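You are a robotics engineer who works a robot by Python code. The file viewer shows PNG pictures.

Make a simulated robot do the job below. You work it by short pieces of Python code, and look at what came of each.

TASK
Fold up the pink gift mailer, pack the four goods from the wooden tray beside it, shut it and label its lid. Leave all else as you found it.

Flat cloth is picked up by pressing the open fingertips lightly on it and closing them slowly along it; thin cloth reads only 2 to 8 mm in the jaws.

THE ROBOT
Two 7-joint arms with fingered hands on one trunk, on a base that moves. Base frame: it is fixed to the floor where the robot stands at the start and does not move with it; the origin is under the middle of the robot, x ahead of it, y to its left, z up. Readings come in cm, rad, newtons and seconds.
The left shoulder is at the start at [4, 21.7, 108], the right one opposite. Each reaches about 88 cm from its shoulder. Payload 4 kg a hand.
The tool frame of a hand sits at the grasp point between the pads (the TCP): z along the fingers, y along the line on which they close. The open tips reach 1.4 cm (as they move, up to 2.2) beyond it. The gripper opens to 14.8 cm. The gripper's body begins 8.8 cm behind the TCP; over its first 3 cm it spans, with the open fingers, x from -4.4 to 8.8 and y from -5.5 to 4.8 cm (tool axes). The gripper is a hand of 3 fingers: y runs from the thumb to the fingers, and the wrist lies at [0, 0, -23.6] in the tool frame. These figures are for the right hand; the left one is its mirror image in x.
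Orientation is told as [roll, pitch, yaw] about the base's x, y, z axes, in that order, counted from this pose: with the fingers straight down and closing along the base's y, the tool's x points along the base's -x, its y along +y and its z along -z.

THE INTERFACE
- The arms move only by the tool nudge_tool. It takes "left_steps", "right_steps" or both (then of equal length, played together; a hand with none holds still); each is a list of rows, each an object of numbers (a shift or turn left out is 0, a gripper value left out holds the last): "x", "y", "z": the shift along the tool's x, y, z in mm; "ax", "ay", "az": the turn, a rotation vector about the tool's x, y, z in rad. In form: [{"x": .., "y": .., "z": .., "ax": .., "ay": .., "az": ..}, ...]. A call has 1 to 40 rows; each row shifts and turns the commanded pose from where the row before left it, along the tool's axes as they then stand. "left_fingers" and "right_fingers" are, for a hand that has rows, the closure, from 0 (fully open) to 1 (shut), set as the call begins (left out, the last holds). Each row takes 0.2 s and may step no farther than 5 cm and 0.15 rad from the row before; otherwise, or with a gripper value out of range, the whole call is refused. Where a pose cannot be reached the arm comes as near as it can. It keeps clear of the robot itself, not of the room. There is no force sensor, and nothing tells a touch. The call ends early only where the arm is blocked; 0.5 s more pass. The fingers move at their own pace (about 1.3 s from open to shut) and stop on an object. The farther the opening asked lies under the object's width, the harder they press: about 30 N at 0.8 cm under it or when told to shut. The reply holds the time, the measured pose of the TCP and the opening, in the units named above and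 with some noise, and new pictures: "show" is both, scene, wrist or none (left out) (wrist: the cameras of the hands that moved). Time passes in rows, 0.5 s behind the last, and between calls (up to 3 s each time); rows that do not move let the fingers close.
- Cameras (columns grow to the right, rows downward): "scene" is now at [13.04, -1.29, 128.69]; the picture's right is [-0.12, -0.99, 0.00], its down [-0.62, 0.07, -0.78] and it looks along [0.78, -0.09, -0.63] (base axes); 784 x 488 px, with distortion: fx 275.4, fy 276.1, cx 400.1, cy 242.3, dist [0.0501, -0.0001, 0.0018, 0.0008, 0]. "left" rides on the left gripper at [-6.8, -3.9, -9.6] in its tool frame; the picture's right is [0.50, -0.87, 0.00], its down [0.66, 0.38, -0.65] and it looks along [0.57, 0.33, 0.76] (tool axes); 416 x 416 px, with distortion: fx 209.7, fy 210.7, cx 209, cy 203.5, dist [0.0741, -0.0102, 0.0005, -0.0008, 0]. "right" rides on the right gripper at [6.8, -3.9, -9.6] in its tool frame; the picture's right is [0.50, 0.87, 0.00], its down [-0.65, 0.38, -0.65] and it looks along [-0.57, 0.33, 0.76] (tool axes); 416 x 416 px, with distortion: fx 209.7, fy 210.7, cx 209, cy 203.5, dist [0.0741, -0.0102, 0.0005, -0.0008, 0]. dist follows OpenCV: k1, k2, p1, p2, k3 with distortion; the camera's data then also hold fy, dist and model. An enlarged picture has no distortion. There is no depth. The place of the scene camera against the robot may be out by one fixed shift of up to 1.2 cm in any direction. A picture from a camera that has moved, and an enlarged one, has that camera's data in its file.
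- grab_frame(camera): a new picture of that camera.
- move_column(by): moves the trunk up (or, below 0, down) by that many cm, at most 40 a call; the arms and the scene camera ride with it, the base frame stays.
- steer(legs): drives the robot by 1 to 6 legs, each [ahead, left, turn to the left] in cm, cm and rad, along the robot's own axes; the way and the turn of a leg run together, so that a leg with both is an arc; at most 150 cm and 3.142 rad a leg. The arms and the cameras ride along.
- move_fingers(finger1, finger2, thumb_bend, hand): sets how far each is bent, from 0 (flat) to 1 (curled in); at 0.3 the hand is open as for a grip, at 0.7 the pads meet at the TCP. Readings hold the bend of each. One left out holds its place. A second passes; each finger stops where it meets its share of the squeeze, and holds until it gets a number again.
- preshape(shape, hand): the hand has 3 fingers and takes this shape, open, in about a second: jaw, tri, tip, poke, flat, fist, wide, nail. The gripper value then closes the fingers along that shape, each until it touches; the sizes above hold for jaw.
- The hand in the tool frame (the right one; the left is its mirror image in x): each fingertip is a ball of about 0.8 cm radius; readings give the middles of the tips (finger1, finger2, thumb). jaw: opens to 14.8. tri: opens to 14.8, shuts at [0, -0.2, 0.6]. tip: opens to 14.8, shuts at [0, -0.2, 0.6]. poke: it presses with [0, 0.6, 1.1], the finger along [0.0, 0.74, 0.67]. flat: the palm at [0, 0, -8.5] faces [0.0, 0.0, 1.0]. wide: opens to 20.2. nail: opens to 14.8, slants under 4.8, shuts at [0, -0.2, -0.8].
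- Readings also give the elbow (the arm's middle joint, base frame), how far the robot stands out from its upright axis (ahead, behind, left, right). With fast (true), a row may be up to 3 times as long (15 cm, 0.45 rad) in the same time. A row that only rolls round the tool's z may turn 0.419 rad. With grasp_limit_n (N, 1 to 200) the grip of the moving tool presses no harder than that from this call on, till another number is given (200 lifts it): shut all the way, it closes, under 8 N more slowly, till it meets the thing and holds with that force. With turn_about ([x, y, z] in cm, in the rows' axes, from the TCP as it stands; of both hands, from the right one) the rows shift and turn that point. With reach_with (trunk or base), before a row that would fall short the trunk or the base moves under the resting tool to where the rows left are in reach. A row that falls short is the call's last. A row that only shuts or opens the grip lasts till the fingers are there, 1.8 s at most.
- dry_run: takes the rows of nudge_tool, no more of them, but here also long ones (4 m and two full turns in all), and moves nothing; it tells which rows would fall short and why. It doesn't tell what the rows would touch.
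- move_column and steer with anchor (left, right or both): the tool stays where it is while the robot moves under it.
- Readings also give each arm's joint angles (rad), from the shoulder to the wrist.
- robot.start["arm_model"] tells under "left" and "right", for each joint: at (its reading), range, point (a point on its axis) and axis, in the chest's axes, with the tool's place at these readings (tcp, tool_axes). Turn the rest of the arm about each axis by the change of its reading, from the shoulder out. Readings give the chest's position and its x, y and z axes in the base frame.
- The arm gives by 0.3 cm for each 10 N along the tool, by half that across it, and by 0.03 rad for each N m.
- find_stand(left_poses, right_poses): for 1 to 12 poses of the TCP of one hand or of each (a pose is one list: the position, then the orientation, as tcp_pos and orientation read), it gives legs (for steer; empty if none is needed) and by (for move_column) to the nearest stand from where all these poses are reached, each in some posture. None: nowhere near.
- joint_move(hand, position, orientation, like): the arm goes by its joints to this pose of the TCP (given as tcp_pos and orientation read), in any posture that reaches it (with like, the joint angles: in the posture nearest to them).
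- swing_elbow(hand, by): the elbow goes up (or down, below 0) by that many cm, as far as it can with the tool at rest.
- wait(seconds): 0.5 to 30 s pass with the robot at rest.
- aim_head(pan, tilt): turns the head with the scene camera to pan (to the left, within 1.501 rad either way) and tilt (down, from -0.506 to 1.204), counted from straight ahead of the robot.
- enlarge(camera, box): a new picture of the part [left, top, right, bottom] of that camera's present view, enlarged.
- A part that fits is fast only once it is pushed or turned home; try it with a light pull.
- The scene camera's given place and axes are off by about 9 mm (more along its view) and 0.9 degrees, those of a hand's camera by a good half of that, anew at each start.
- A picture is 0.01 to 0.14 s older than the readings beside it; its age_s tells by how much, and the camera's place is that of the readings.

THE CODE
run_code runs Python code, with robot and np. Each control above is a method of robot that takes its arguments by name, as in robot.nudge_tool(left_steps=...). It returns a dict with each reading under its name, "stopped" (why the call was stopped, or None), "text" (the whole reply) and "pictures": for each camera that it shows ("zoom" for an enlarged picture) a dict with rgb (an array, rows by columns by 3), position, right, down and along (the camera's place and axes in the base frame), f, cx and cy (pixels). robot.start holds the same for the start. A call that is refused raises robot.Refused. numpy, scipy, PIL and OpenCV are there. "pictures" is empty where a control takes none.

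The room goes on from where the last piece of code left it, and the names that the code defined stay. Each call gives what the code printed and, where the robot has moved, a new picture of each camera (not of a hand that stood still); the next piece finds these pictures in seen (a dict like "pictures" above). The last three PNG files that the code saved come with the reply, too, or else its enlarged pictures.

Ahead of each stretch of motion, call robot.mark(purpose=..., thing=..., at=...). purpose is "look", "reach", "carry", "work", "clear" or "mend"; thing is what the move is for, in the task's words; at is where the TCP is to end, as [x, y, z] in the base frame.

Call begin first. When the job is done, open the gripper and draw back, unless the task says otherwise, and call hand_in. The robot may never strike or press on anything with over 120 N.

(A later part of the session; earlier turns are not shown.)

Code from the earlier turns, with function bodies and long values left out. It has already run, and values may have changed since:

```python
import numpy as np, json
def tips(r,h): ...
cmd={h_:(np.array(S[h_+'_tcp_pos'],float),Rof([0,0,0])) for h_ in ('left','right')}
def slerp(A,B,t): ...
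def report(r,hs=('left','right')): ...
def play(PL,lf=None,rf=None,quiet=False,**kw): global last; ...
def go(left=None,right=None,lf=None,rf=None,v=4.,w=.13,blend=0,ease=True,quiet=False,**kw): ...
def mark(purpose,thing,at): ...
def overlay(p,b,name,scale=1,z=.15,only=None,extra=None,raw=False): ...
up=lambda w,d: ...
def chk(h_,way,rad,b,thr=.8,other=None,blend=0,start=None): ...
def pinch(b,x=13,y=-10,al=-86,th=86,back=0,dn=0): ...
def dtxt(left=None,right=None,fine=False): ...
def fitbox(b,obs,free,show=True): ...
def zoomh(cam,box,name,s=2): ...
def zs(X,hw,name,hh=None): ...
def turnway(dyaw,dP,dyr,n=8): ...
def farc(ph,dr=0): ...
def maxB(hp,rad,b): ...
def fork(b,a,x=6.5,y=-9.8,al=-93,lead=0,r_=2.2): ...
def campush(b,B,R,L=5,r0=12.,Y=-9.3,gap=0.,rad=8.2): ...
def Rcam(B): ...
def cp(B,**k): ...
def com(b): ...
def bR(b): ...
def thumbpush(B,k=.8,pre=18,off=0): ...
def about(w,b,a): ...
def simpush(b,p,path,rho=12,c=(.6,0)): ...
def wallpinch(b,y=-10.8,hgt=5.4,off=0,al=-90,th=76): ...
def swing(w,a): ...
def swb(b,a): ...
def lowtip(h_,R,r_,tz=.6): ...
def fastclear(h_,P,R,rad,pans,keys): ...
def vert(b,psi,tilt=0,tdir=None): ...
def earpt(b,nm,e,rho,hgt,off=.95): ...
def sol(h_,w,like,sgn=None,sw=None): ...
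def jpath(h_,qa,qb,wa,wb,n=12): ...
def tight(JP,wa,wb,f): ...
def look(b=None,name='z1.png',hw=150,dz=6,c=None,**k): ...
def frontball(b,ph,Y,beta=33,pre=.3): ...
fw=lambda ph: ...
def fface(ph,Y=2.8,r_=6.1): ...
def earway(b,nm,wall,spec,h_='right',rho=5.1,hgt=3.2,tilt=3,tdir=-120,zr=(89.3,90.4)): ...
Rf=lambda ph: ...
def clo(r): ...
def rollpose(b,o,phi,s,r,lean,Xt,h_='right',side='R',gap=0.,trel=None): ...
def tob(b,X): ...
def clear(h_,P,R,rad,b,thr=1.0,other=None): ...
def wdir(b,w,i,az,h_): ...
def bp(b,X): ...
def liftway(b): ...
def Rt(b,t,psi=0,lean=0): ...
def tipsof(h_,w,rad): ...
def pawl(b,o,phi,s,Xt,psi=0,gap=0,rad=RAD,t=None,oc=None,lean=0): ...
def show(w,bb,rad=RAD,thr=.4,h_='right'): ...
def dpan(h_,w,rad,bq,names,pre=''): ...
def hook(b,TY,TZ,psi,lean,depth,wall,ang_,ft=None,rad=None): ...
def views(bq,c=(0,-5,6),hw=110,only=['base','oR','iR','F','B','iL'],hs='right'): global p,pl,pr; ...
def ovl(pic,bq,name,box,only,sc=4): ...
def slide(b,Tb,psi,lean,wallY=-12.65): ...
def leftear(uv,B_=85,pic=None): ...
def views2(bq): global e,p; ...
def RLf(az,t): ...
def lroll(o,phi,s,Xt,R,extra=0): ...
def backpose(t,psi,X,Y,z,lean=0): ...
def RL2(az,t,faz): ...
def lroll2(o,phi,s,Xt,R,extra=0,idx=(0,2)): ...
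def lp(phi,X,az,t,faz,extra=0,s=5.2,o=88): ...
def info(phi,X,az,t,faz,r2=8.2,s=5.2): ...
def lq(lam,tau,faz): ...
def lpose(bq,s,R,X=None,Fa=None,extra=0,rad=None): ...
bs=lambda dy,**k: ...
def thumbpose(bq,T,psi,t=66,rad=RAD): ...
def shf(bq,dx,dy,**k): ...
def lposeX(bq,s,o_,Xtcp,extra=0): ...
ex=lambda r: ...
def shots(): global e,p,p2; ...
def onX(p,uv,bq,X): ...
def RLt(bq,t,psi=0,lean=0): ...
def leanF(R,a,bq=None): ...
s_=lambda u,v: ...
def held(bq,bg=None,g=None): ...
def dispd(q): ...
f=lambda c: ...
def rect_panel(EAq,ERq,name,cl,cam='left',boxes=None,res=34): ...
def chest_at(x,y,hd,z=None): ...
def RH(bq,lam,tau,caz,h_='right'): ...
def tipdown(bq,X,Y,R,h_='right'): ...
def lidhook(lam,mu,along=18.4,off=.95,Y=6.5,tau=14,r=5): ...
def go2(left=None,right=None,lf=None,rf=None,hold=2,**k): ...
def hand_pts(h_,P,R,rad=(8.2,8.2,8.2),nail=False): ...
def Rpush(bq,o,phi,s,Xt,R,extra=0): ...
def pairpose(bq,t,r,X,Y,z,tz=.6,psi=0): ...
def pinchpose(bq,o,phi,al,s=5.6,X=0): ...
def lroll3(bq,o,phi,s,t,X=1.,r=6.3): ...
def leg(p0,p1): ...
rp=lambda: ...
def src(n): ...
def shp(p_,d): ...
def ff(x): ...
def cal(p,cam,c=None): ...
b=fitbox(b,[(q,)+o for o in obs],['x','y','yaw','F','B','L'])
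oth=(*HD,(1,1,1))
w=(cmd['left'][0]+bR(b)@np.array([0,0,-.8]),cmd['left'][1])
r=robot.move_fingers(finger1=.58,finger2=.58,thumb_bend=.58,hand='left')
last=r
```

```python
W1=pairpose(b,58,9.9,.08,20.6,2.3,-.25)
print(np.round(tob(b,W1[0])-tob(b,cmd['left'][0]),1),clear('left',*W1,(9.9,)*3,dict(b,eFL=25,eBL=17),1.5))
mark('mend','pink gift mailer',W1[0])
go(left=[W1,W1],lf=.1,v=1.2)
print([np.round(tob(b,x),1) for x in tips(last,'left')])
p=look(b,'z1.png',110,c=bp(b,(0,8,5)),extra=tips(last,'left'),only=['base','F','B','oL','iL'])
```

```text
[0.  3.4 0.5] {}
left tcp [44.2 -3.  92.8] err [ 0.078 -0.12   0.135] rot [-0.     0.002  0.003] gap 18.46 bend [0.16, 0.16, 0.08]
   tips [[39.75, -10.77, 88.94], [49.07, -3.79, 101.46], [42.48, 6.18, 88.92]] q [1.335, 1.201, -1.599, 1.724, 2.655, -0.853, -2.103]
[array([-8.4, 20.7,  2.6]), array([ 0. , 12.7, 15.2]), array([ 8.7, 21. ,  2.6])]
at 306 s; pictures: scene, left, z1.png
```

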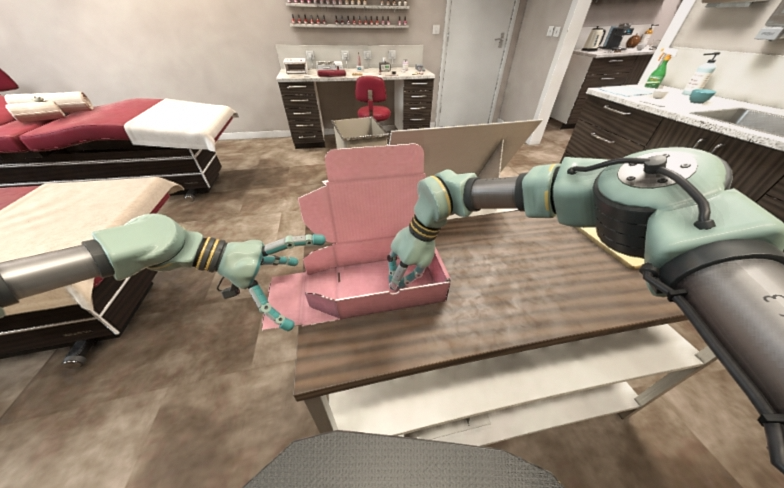

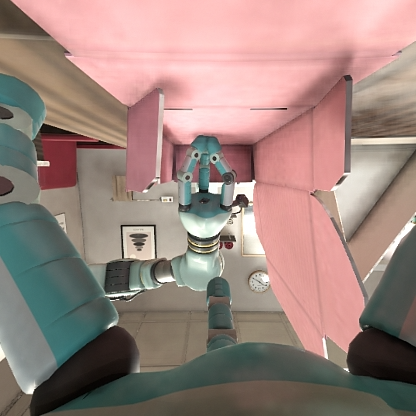

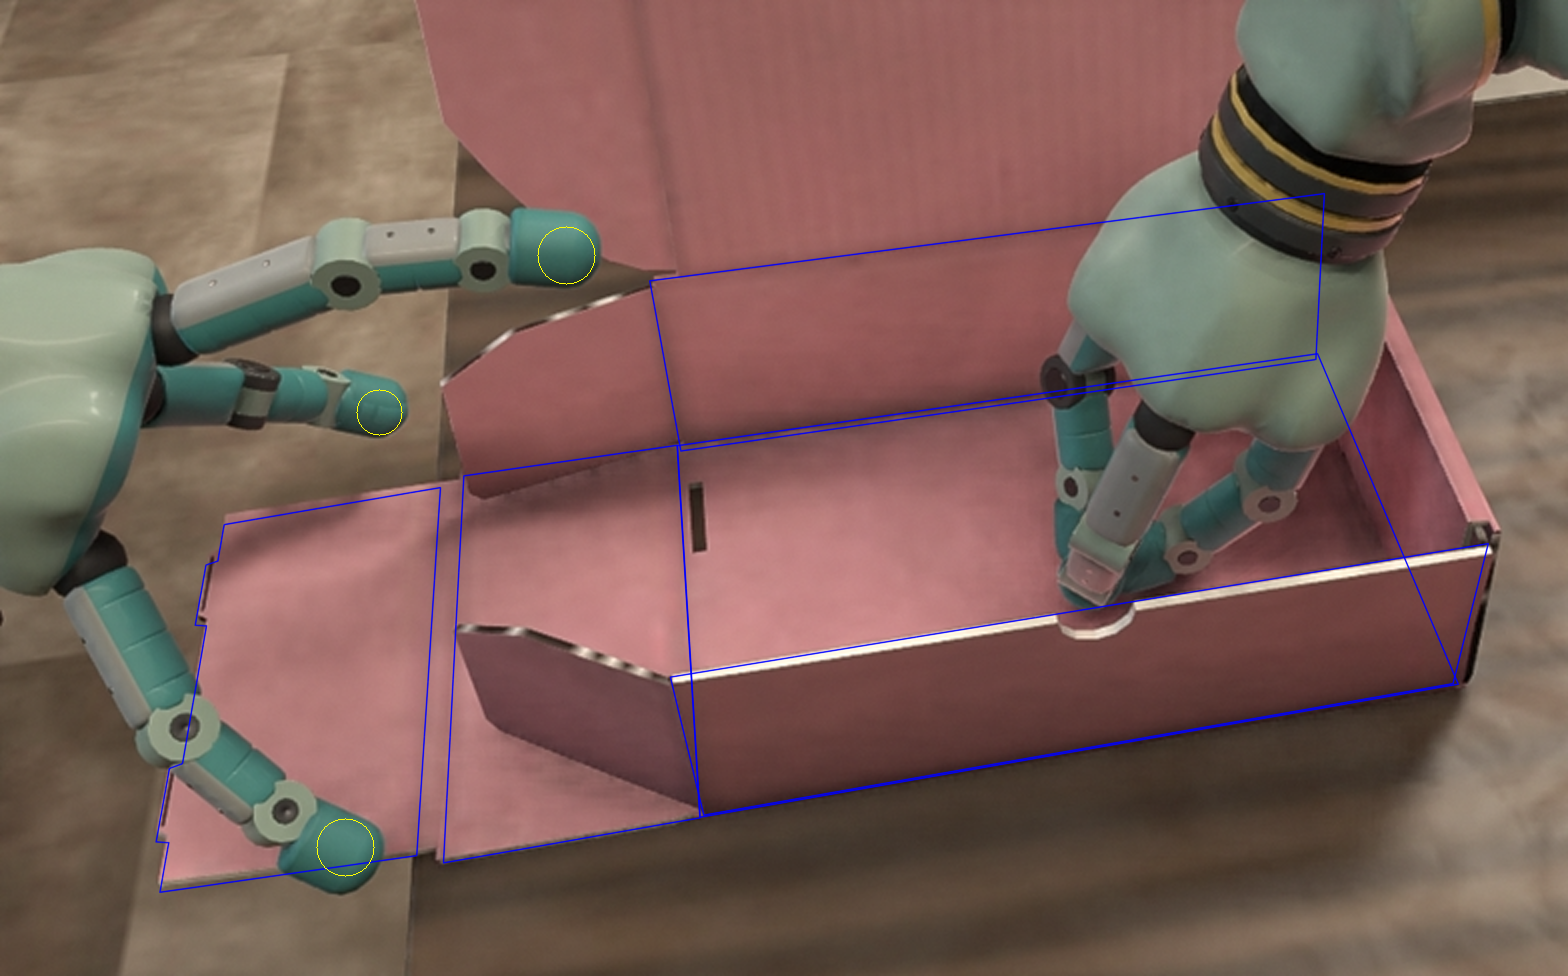

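```python
b=dict(b,yaw=b['yaw']-.5,x=b['x']+.02,y=b['y']+.03);BOX=b
W2=pairpose(b,58,9.9,.15,16.9,1.7,-.25)
print(clear('left',*W2,(9.9,)*3,dict(b,eFL=33,eBL=8),1.5))
mark('work','pink gift mailer',W2[0])
go(left=[W2],v=2,quiet=True)
r=robot.move_fingers(finger1=.515,finger2=.515,thumb_bend=.515,hand='left');last=r;report(r,['left'])
print([np.round(tob(b,x),1) for x in tips(last,'left')])
p=look(b,'z1.png',110,c=bp(b,(0,8,5)),extra=tips(last,'left'),only=['base','F','B','oL','iL'])
```

```text
{'eBL': ('f2m', -0.39), 'oL': ('f0t', 0.91), 'table': ('f2t', 1.11)}
left tcp [47.82 -3.16 92.3 ] err [-0.001  0.142  0.235] rot [0.002 0.    0.006] gap 7.48 bend [0.53, 0.48, 0.36]
   tips [[46.99, -6.38, 90.16], [50.92, -3.67, 95.96], [47.87, 2.62, 89.03]] q [1.333, 1.117, -1.6, 1.717, 2.585, -0.792, -2.056]
[array([-3. , 14.3,  3.9]), array([ 0.4, 11. ,  9.7]), array([ 6. , 15.1,  2.7])]
at 309 s; pictures: scene, left, z1.png
```

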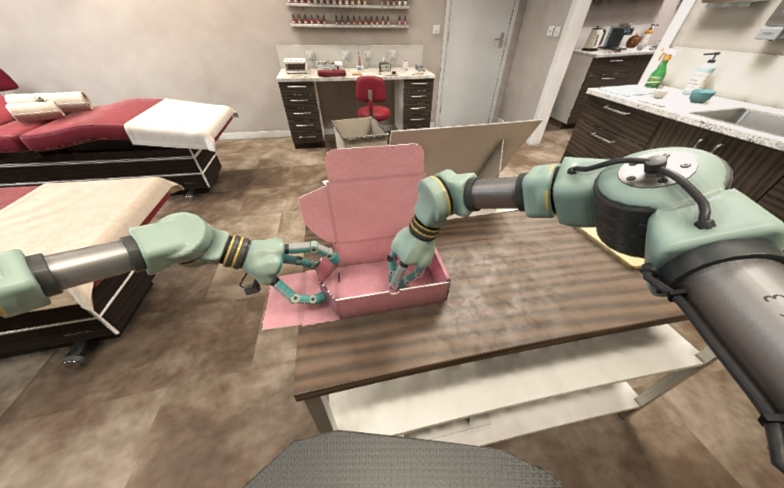

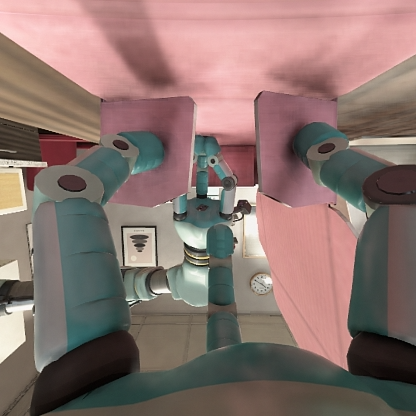

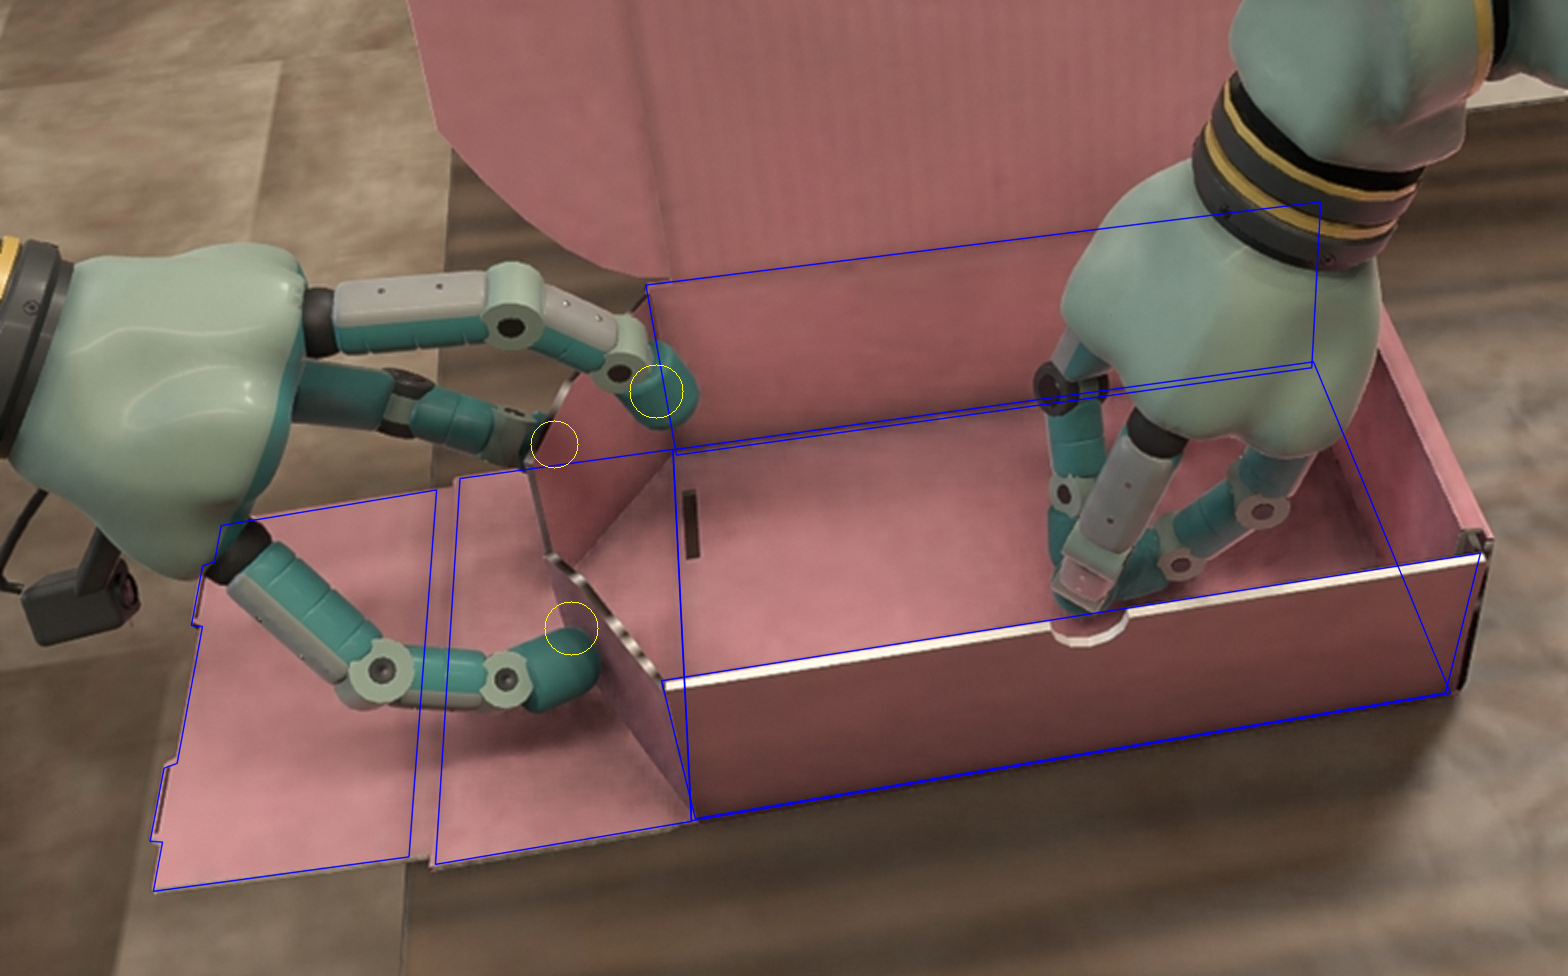

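```python
w=(cmd['left'][0]+bR(b)@np.array([-.3,-3.2,-.2]),cmd['left'][1])
go(left=[w],v=1.2)
print([np.round(tob(b,x),1) for x in tips(last,'left')])
p=look(b,'z1.png',110,c=bp(b,(0,8,5)),extra=tips(last,'left'),only=['base','F','B','oL','iL'])
```

```text
left tcp [50.85 -4.24 91.84] err [-0.063 -0.06  -0.025] rot [0.002 0.    0.008] gap 7.1 bend [0.49, 0.51, 0.53]
   tips [[49.45, -8.12, 89.62], [53.63, -4.71, 95.25], [51.11, 0.27, 89.09]] q [1.344, 1.059, -1.62, 1.745, 2.494, -0.712, -1.984]
[array([-4.3, 11.6,  3.3]), array([-0.2,  8.1,  9. ]), array([ 4.3, 11.5,  2.8])]
at 310 s; pictures: scene, left, z1.png
```

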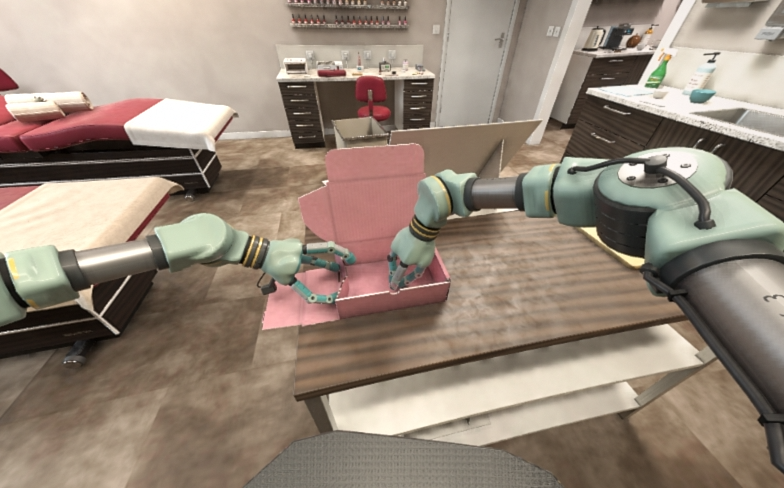

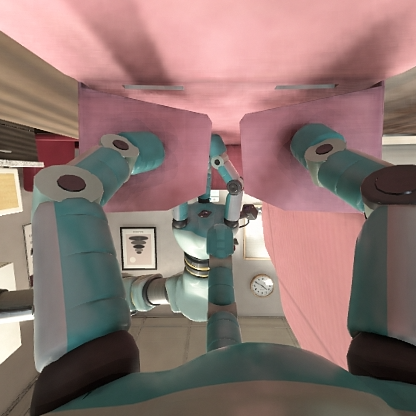

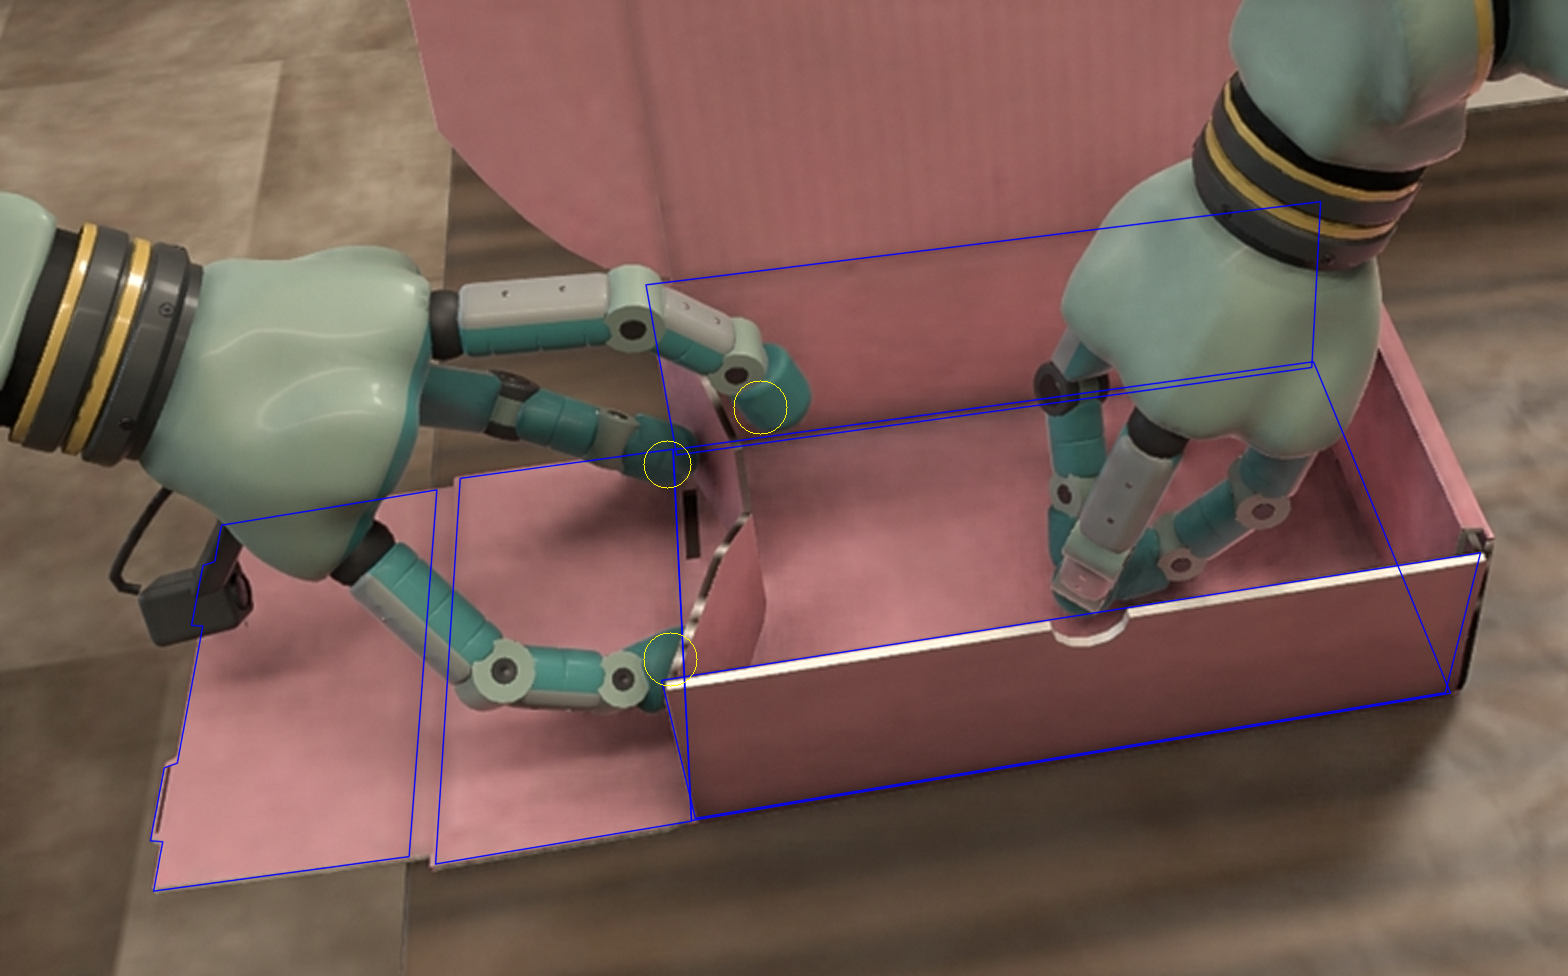

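```python
w=(cmd['left'][0]+bR(b)@np.array([0,-4.4,.6]),cmd['left'][1])
w2=(w[0]+bR(b)@np.array([.2,-.9,.3]),w[1])
print(clear('left',*w,(4.8,)*3,dict(b,eFL=150,eBL=150),2.5,other=oth),clear('left',*w2,(7.3,)*3,dict(b,eFL=172,eBL=172),2.5,other=oth))
go(left=[w],v=1.5,quiet=True)
print([np.round(tob(b,x),1) for x in tips(last,'left')])
go(left=[w2],lf=.36,v=.4)
print([np.round(tob(b,x),1) for x in tips(last,'left')])
p=look(b,'z1.png',110,c=bp(b,(0,8,5)),extra=tips(last,'left'),only=['base','F','B','oL','iL'])
```

```text
{'F': ('f0p', 1.41), 'B': ('f2p', 1.79), 'eFL': ('f0t', 0.12), 'eBL': ('f2t', 0.43), 'lid': ('f2p', 2.38), 'dL': ('f2p', 2.41)} {'base': ('f2t', 2.1), 'F': ('f0t', 0.7), 'B': ('f2t', 0.66), 'eFL': ('f0t', 0.07), 'eBL': ('f2t', 0.02), 'lid': ('f2p', 1.62), 'dL': ('f2p', 1.73), 'table': ('f2t', 2.45)}
[array([-4.3,  7.2,  4. ]), array([-0.3,  3.6,  9.8]), array([4.2, 7. , 3.6])]
left tcp [56.25 -5.1  92.93] err [ 0.089 -0.152  0.165] rot [-0.006 -0.002  0.004] gap 12.95 bend [0.36, 0.36, 0.34]
   tips [[53.85, -10.84, 89.47], [60.48, -5.88, 98.62], [56.06, 1.5, 89.29]] q [1.393, 0.946, -1.649, 1.74, 2.388, -0.641, -1.848]
[array([-6.2,  6.8,  3.2]), array([-0.1,  1.2, 12.3]), array([6.4, 6.8, 3. ])]
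at 313 s; pictures: scene, left, z1.png
```

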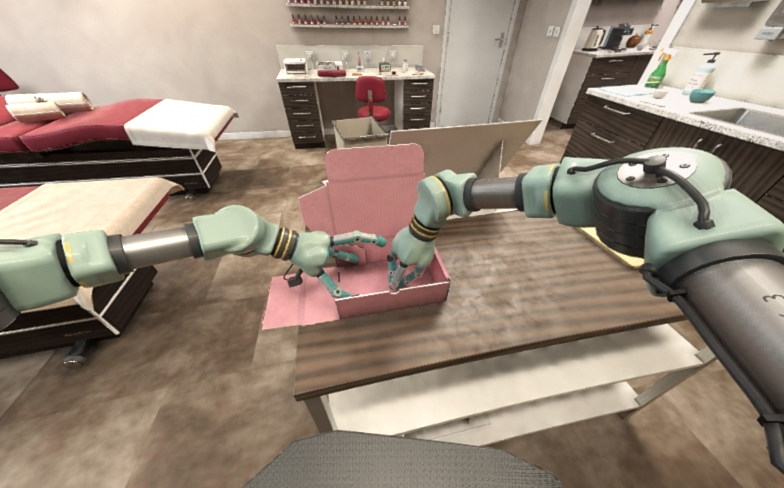

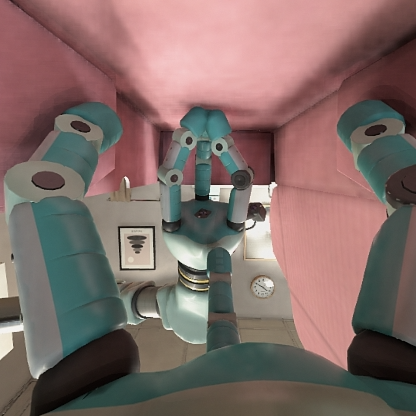

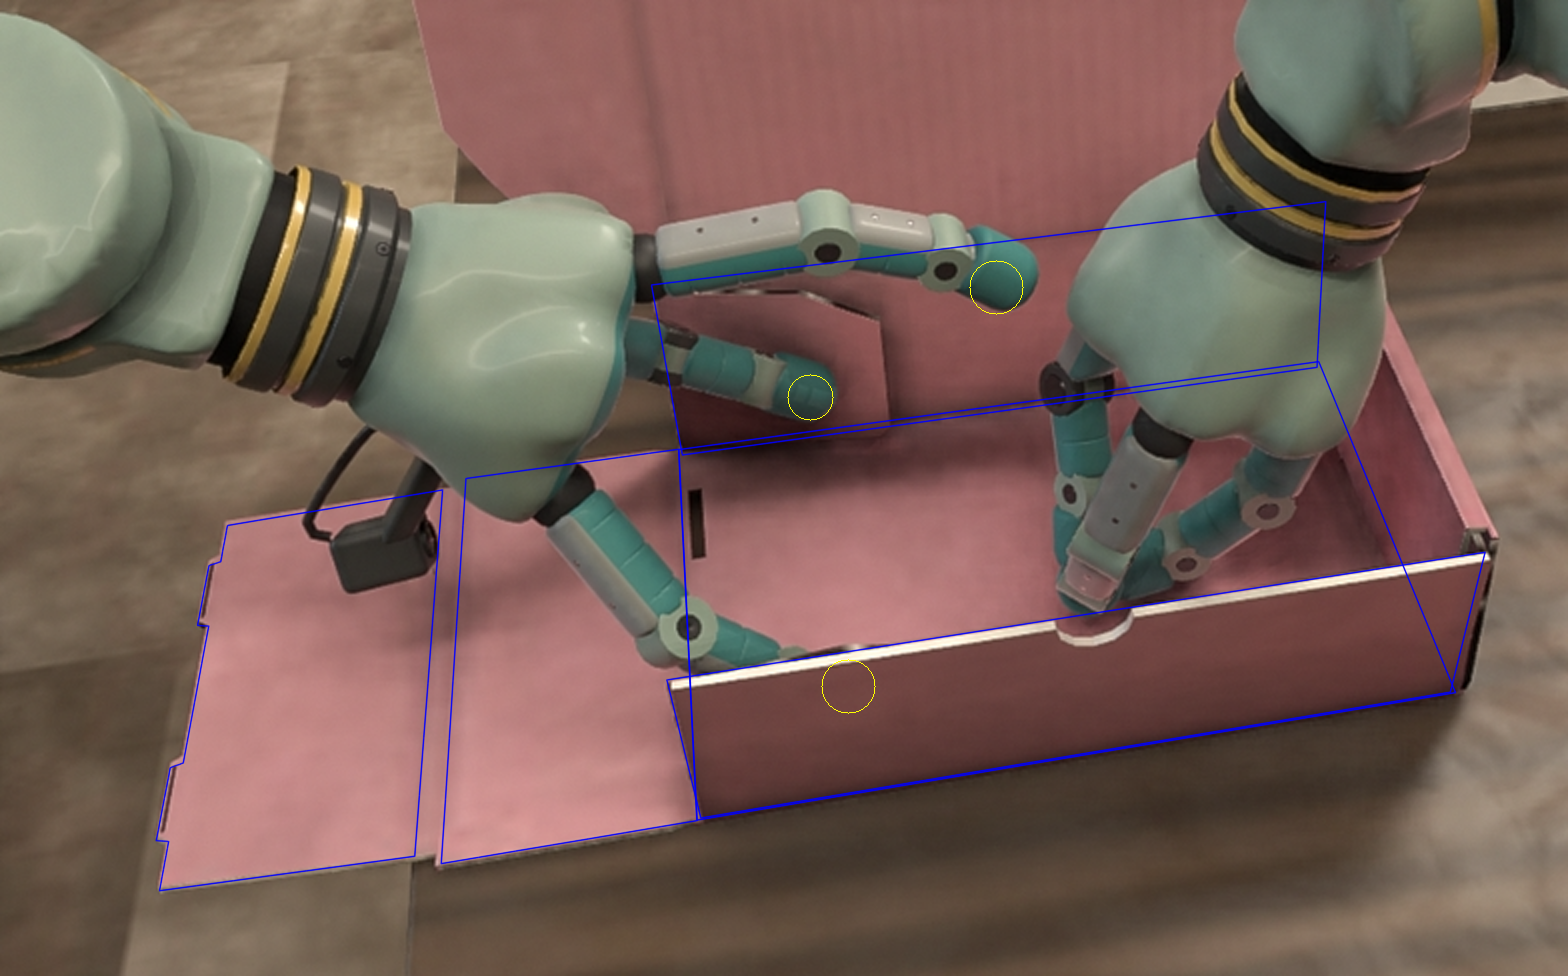

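```python
w=(cmd['left'][0]+bR(b)@np.array([-.1,9.0,-.3]),cmd['left'][1])
mark('clear','pink gift mailer',w[0])
go(left=[w],lf=.62,v=1.5)
print([np.round(tob(b,x),1) for x in tips(last,'left')])
p=look(dict(b,eFL=90,eBL=90),'z1.png',110,c=bp(b,(0,8,5)),extra=tips(last,'left'),only=['base','F','B','oL','iL','eFL','eBL'])
pL=zoomh('left',[0,0,416,416],'z3.png');overlay(pL,dict(b,eFL=90,eBL=90),'z3.png',2,only=['eFL','eBL'])
```

```text
left tcp [47.33 -3.53 92.63] err [ 0.037 -0.122  0.165] rot [ 0.003 -0.002  0.007] gap 7.62 bend [0.5, 0.49, 0.49]
   tips [[45.94, -7.26, 90.35], [50.17, -3.94, 96.2], [47.33, 0.51, 90.38]] q [1.304, 1.136, -1.552, 1.738, 2.56, -0.81, -2.023]
[array([-4.1, 15.2,  4. ]), array([-0. , 11.6,  9.9]), array([ 3.8, 15.2,  4.1])]
at 315 s; pictures: scene, left, z1.png, z3.png
```

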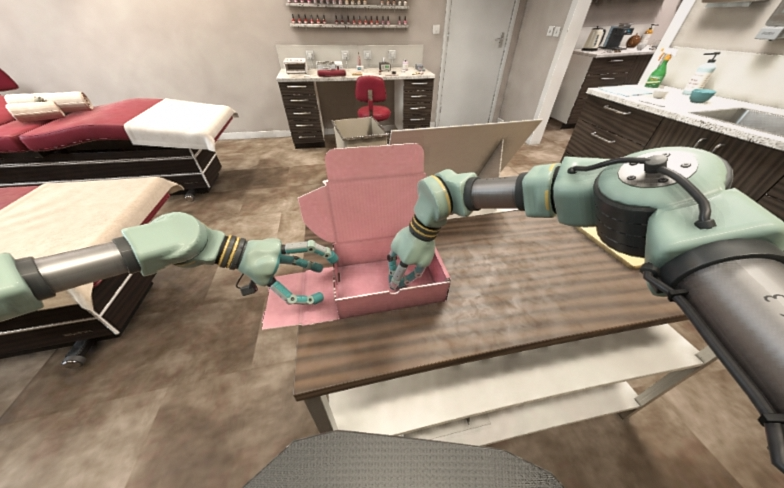

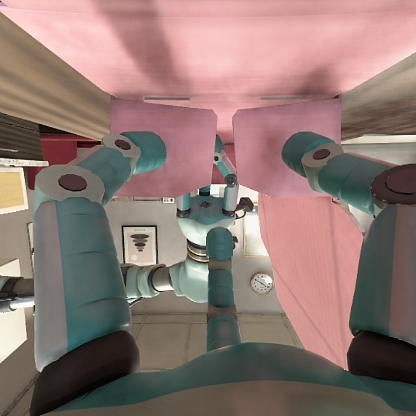

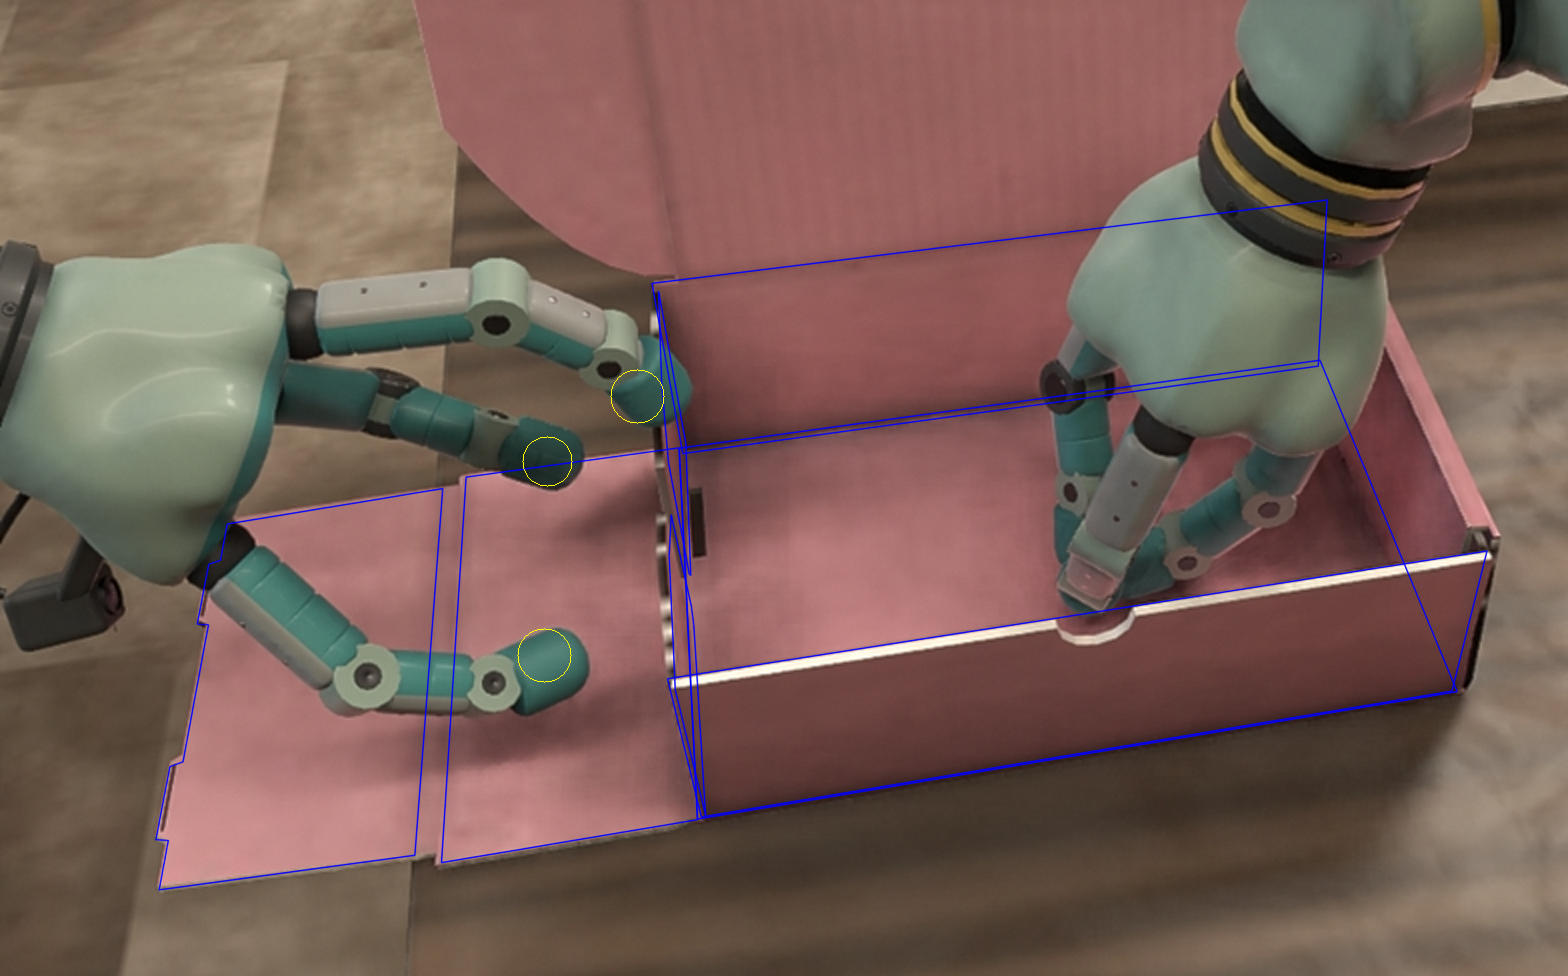

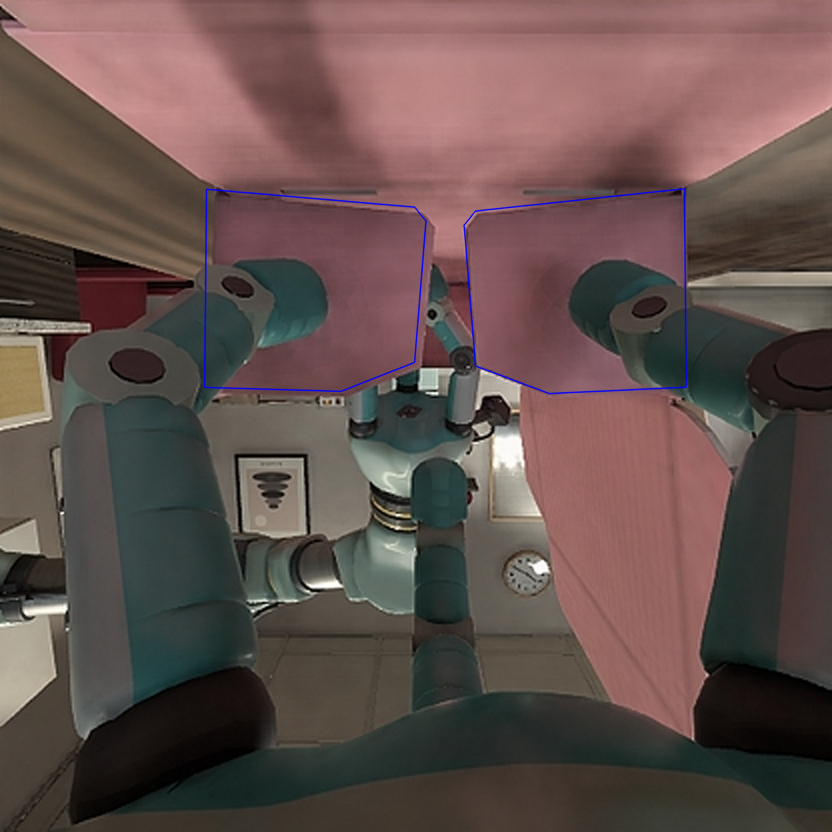

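```python
b=dict(b,eFL=87,eBL=87);BOX=b
key=[(0,0,15),(9,10,24),(18,25,35),(21,42,48),(22,60,62),(20,78,74),(18,95,85),(15,112,98),(12,128,110)]
for k in key:
    w,bb=pinchpose(b,*k);print(k,np.round(tob(b,w[0]),1),{k_:v for k_,v in clear('left',*w,(1,1,1),bb,2.0,other=oth).items()})
P0=pinchpose(b,0,0,15)[0]
Pa=(P0[0]+bR(b)@np.array([0,4.5,.6]),P0[1])
Pb=(P0[0]+bR(b)@np.array([0,3.5,5.5]),slerp(cmd['left'][1],P0[1],.7))
print(np.round(tob(b,cmd['left'][0]),1),np.round(tob(b,Pb[0]),1))
print(chk('left',[Pb,Pa,P0],(3,3,3),b,1.5,blend=2))
print(dtxt(left=[Pb,Pa,P0]+[pinchpose(b,*k)[0] for k in key[1:]],fine=True))
```

```text
(0, 0, 15) [ 0.  25.7 -0.1] {'iL': ('f1t', -0.27)}
(9, 10, 24) [ 0.  25.3  3.1] {'iL': ('f1t', -0.25)}
(18, 25, 35) [ 0.  23.8  6.5] {'iL': ('f1t', -0.26)}
(21, 42, 48) [ 0.  22.   8.3] {'iL': ('f1t', -0.27)}
(22, 60, 62) [ 0.  20.   9.2] {'iL': ('f1t', -0.29)}
(20, 78, 74) [ 0.  18.3  9.1] {'iL': ('f1t', -0.31)}
(18, 95, 85) [ 0.  16.8  8.6] {'iL': ('f1d', -0.36)}
(15, 112, 98) [-0.  15.5  7.7] {'iL': ('f1d', -0.38)}
(12, 128, 110) [ 0.  14.5  6.5] {'eFL': ('f1d', 0.61), 'eBL': ('f1m', 0.61), 'iL': ('f1d', -0.4)}
[-0.  14.6  6.2] [ 0.  29.2  5.4]
{'iL': ('f0d', 0.64, 21, [35.4, -1.2, 86.3])}
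every row is in reach
at 315 s; pictures: scene
```

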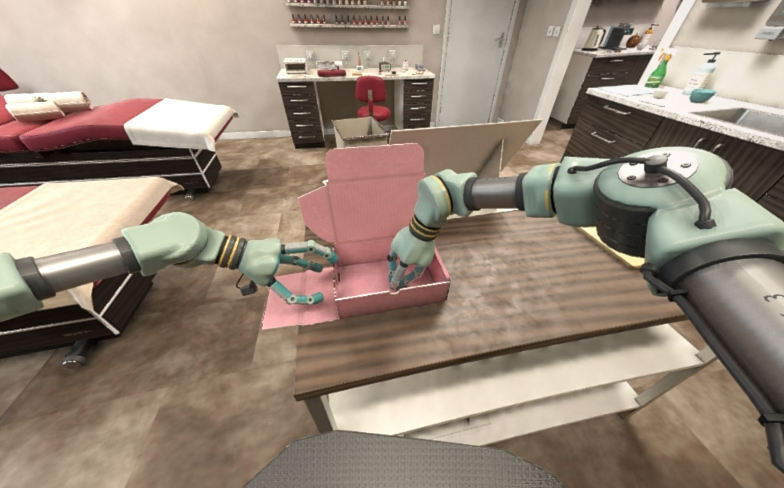

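```python
clw=lambda r:1-(r-.8)/10.1
print(chk('left',[Pb,Pa,P0],(4.4,)*3,b,1.2,blend=2))
mark('reach','pink gift mailer',P0[0])
go(left=[Pb,Pa,P0],lf=clw(4.0),blend=2,v=3.5)
p=look(b,'z1.png',110,c=bp(b,(0,18,4)),extra=tips(last,'left'),only=['base','F','B','oL','iL'])
pL=zoomh('left',[0,0,416,416],'z3.png');overlay(pL,b,'z3.png',2,only=['iL'])
print([np.round(tob(b,x),1) for x in tips(last,'left')])
```

```text
{}
left tcp [36.37 -1.19 86.35] err [0.024 0.14  0.184] rot [ 0.001 -0.002 -0.001] gap 6.32 bend [0.53, 0.53, 0.53]
   tips [[35.81, -4.58, 84.27], [37.96, -1.46, 90.07], [37.13, 2.21, 84.27]] q [0.314, 0.902, -0.227, 1.328, 2.698, -1.588, -2.1]
[array([-3.3, 25.6, -2. ]), array([ 0.2, 24.1,  3.8]), array([ 3.6, 25.6, -2. ])]
at 317 s; pictures: scene, left, z1.png, z3.png
```

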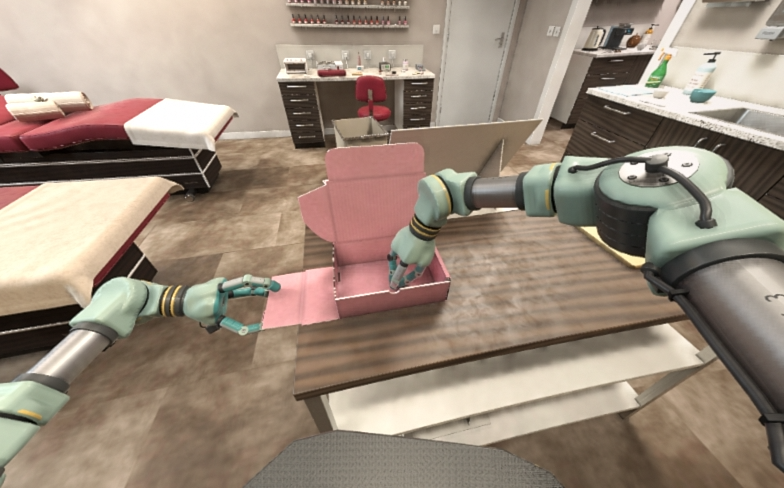

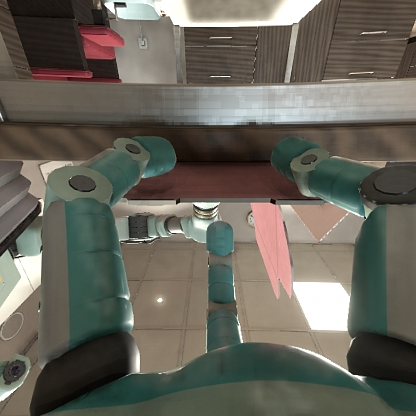

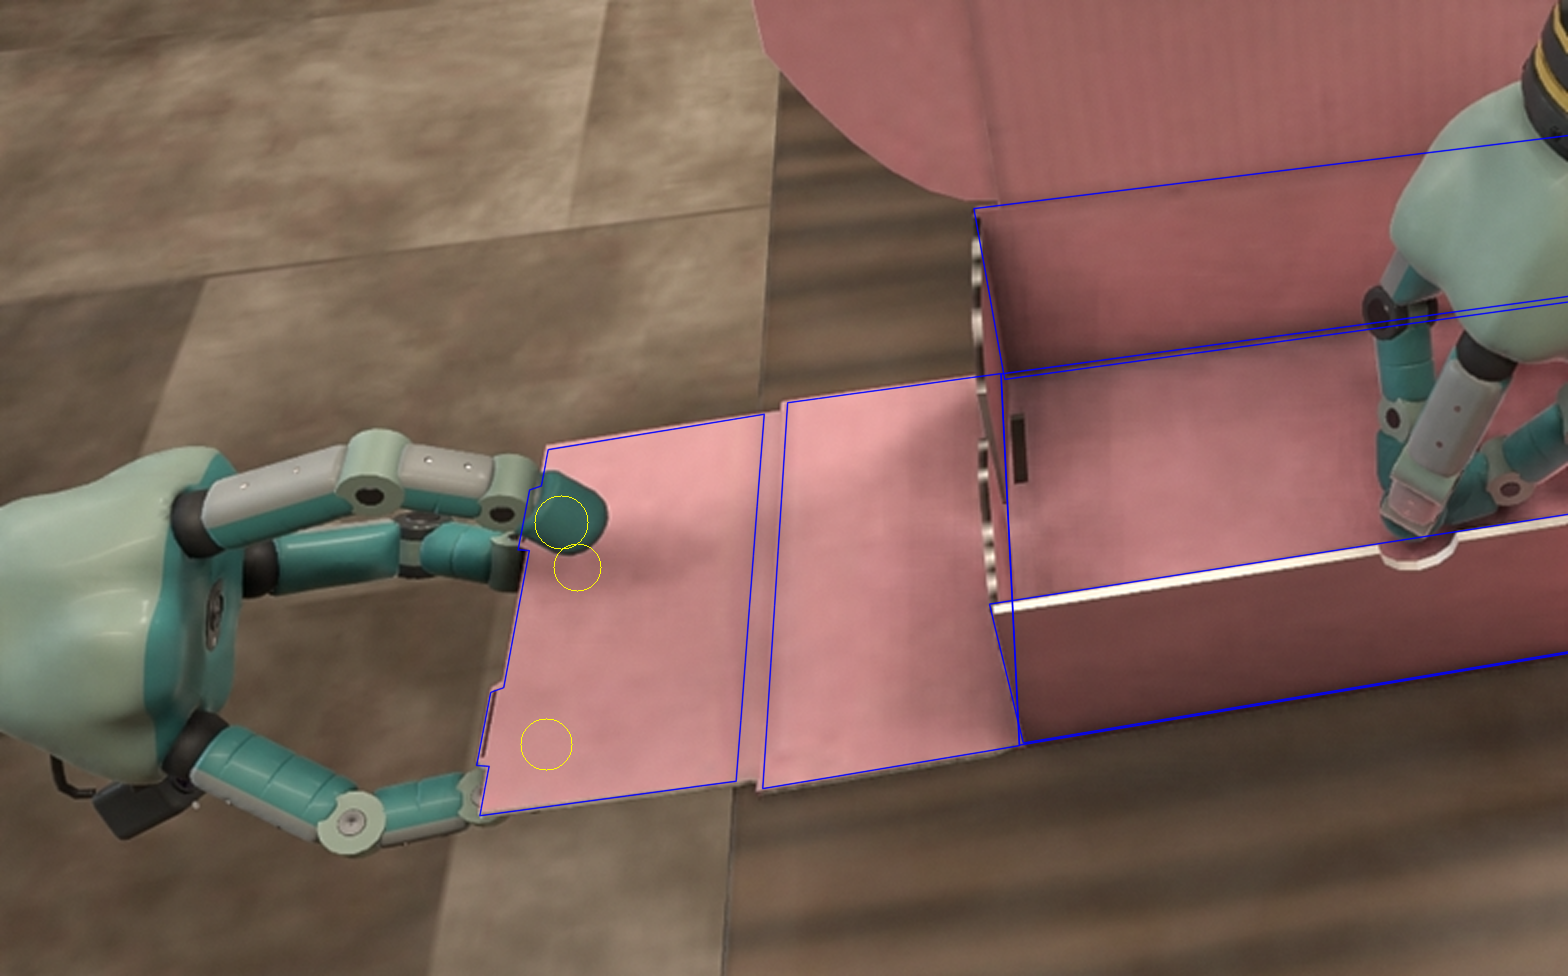

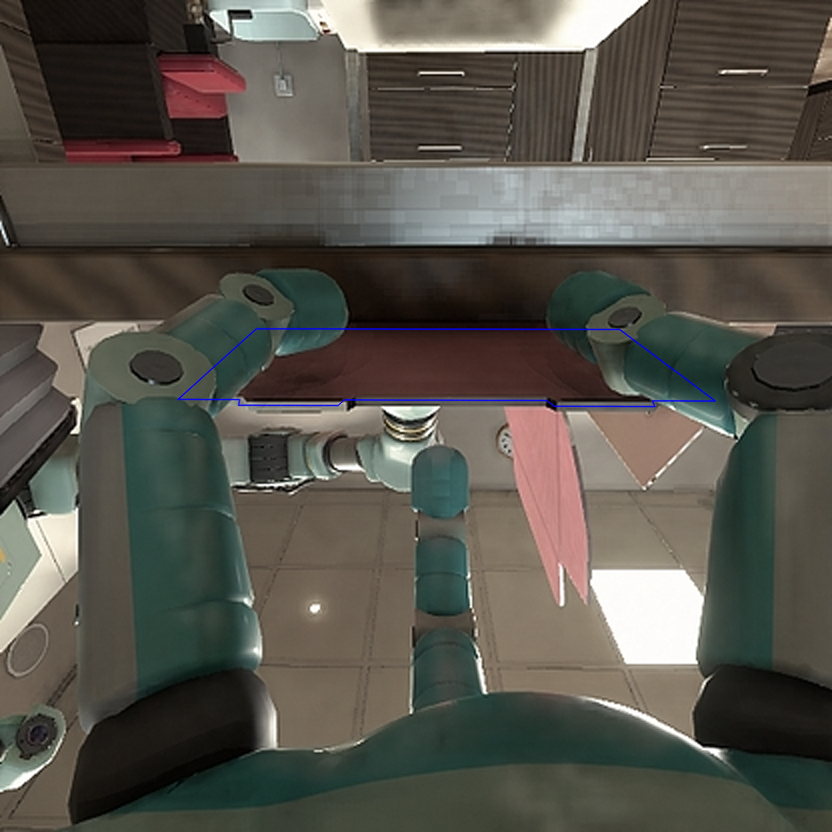

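```python
mark('work','pink gift mailer',pinchpose(b,*key[-1])[0][0])
r=play({'left':[cmd['left']]},lf=1.0)
print([np.round(tob(b,x),1) for x in tips(last,'left')])
go(left=[pinchpose(b,*k)[0] for k in key[1:5]],v=1.6,w=.09)
print([np.round(tob(b,x),1) for x in tips(last,'left')])
bb=pinchpose(b,*key[4])[1]
p=look(bb,'z1.png',110,c=bp(b,(0,14,5)),extra=tips(last,'left'),only=['base','F','B','oL','iL'])
```

```text
left tcp [36.42 -1.18 86.38] err [0.074 0.15  0.214] rot [ 0.002 -0.003 -0.001] gap 0.0 bend [0.7, 0.68, 0.7]
   tips [[36.71, -1.85, 86.02], [37.27, -1.38, 87.32], [37.15, -0.91, 85.97]] q [0.316, 0.902, -0.229, 1.328, 2.698, -1.587, -2.1]
[array([-0.4, 25.2, -0.3]), array([ 0.1, 24.8,  1. ]), array([ 0.6, 25. , -0.3])]
left tcp [41.56 -2.39 96.03] err [-0.43  -0.015  0.526] rot [0.009 0.006 0.009] gap 0.0 bend [0.71, 0.69, 0.7]
   tips [[41.28, -2.95, 95.52], [42.86, -2.63, 95.94], [41.68, -2.01, 95.51]] q [1.073, 0.988, -0.803, 1.801, 2.224, -1.873, -1.0]
[array([-0.7, 20.6,  9.2]), array([-0.1, 19.1,  9.6]), array([ 0.3, 20.3,  9.2])]
at 323 s; pictures: scene, left, z1.png
```

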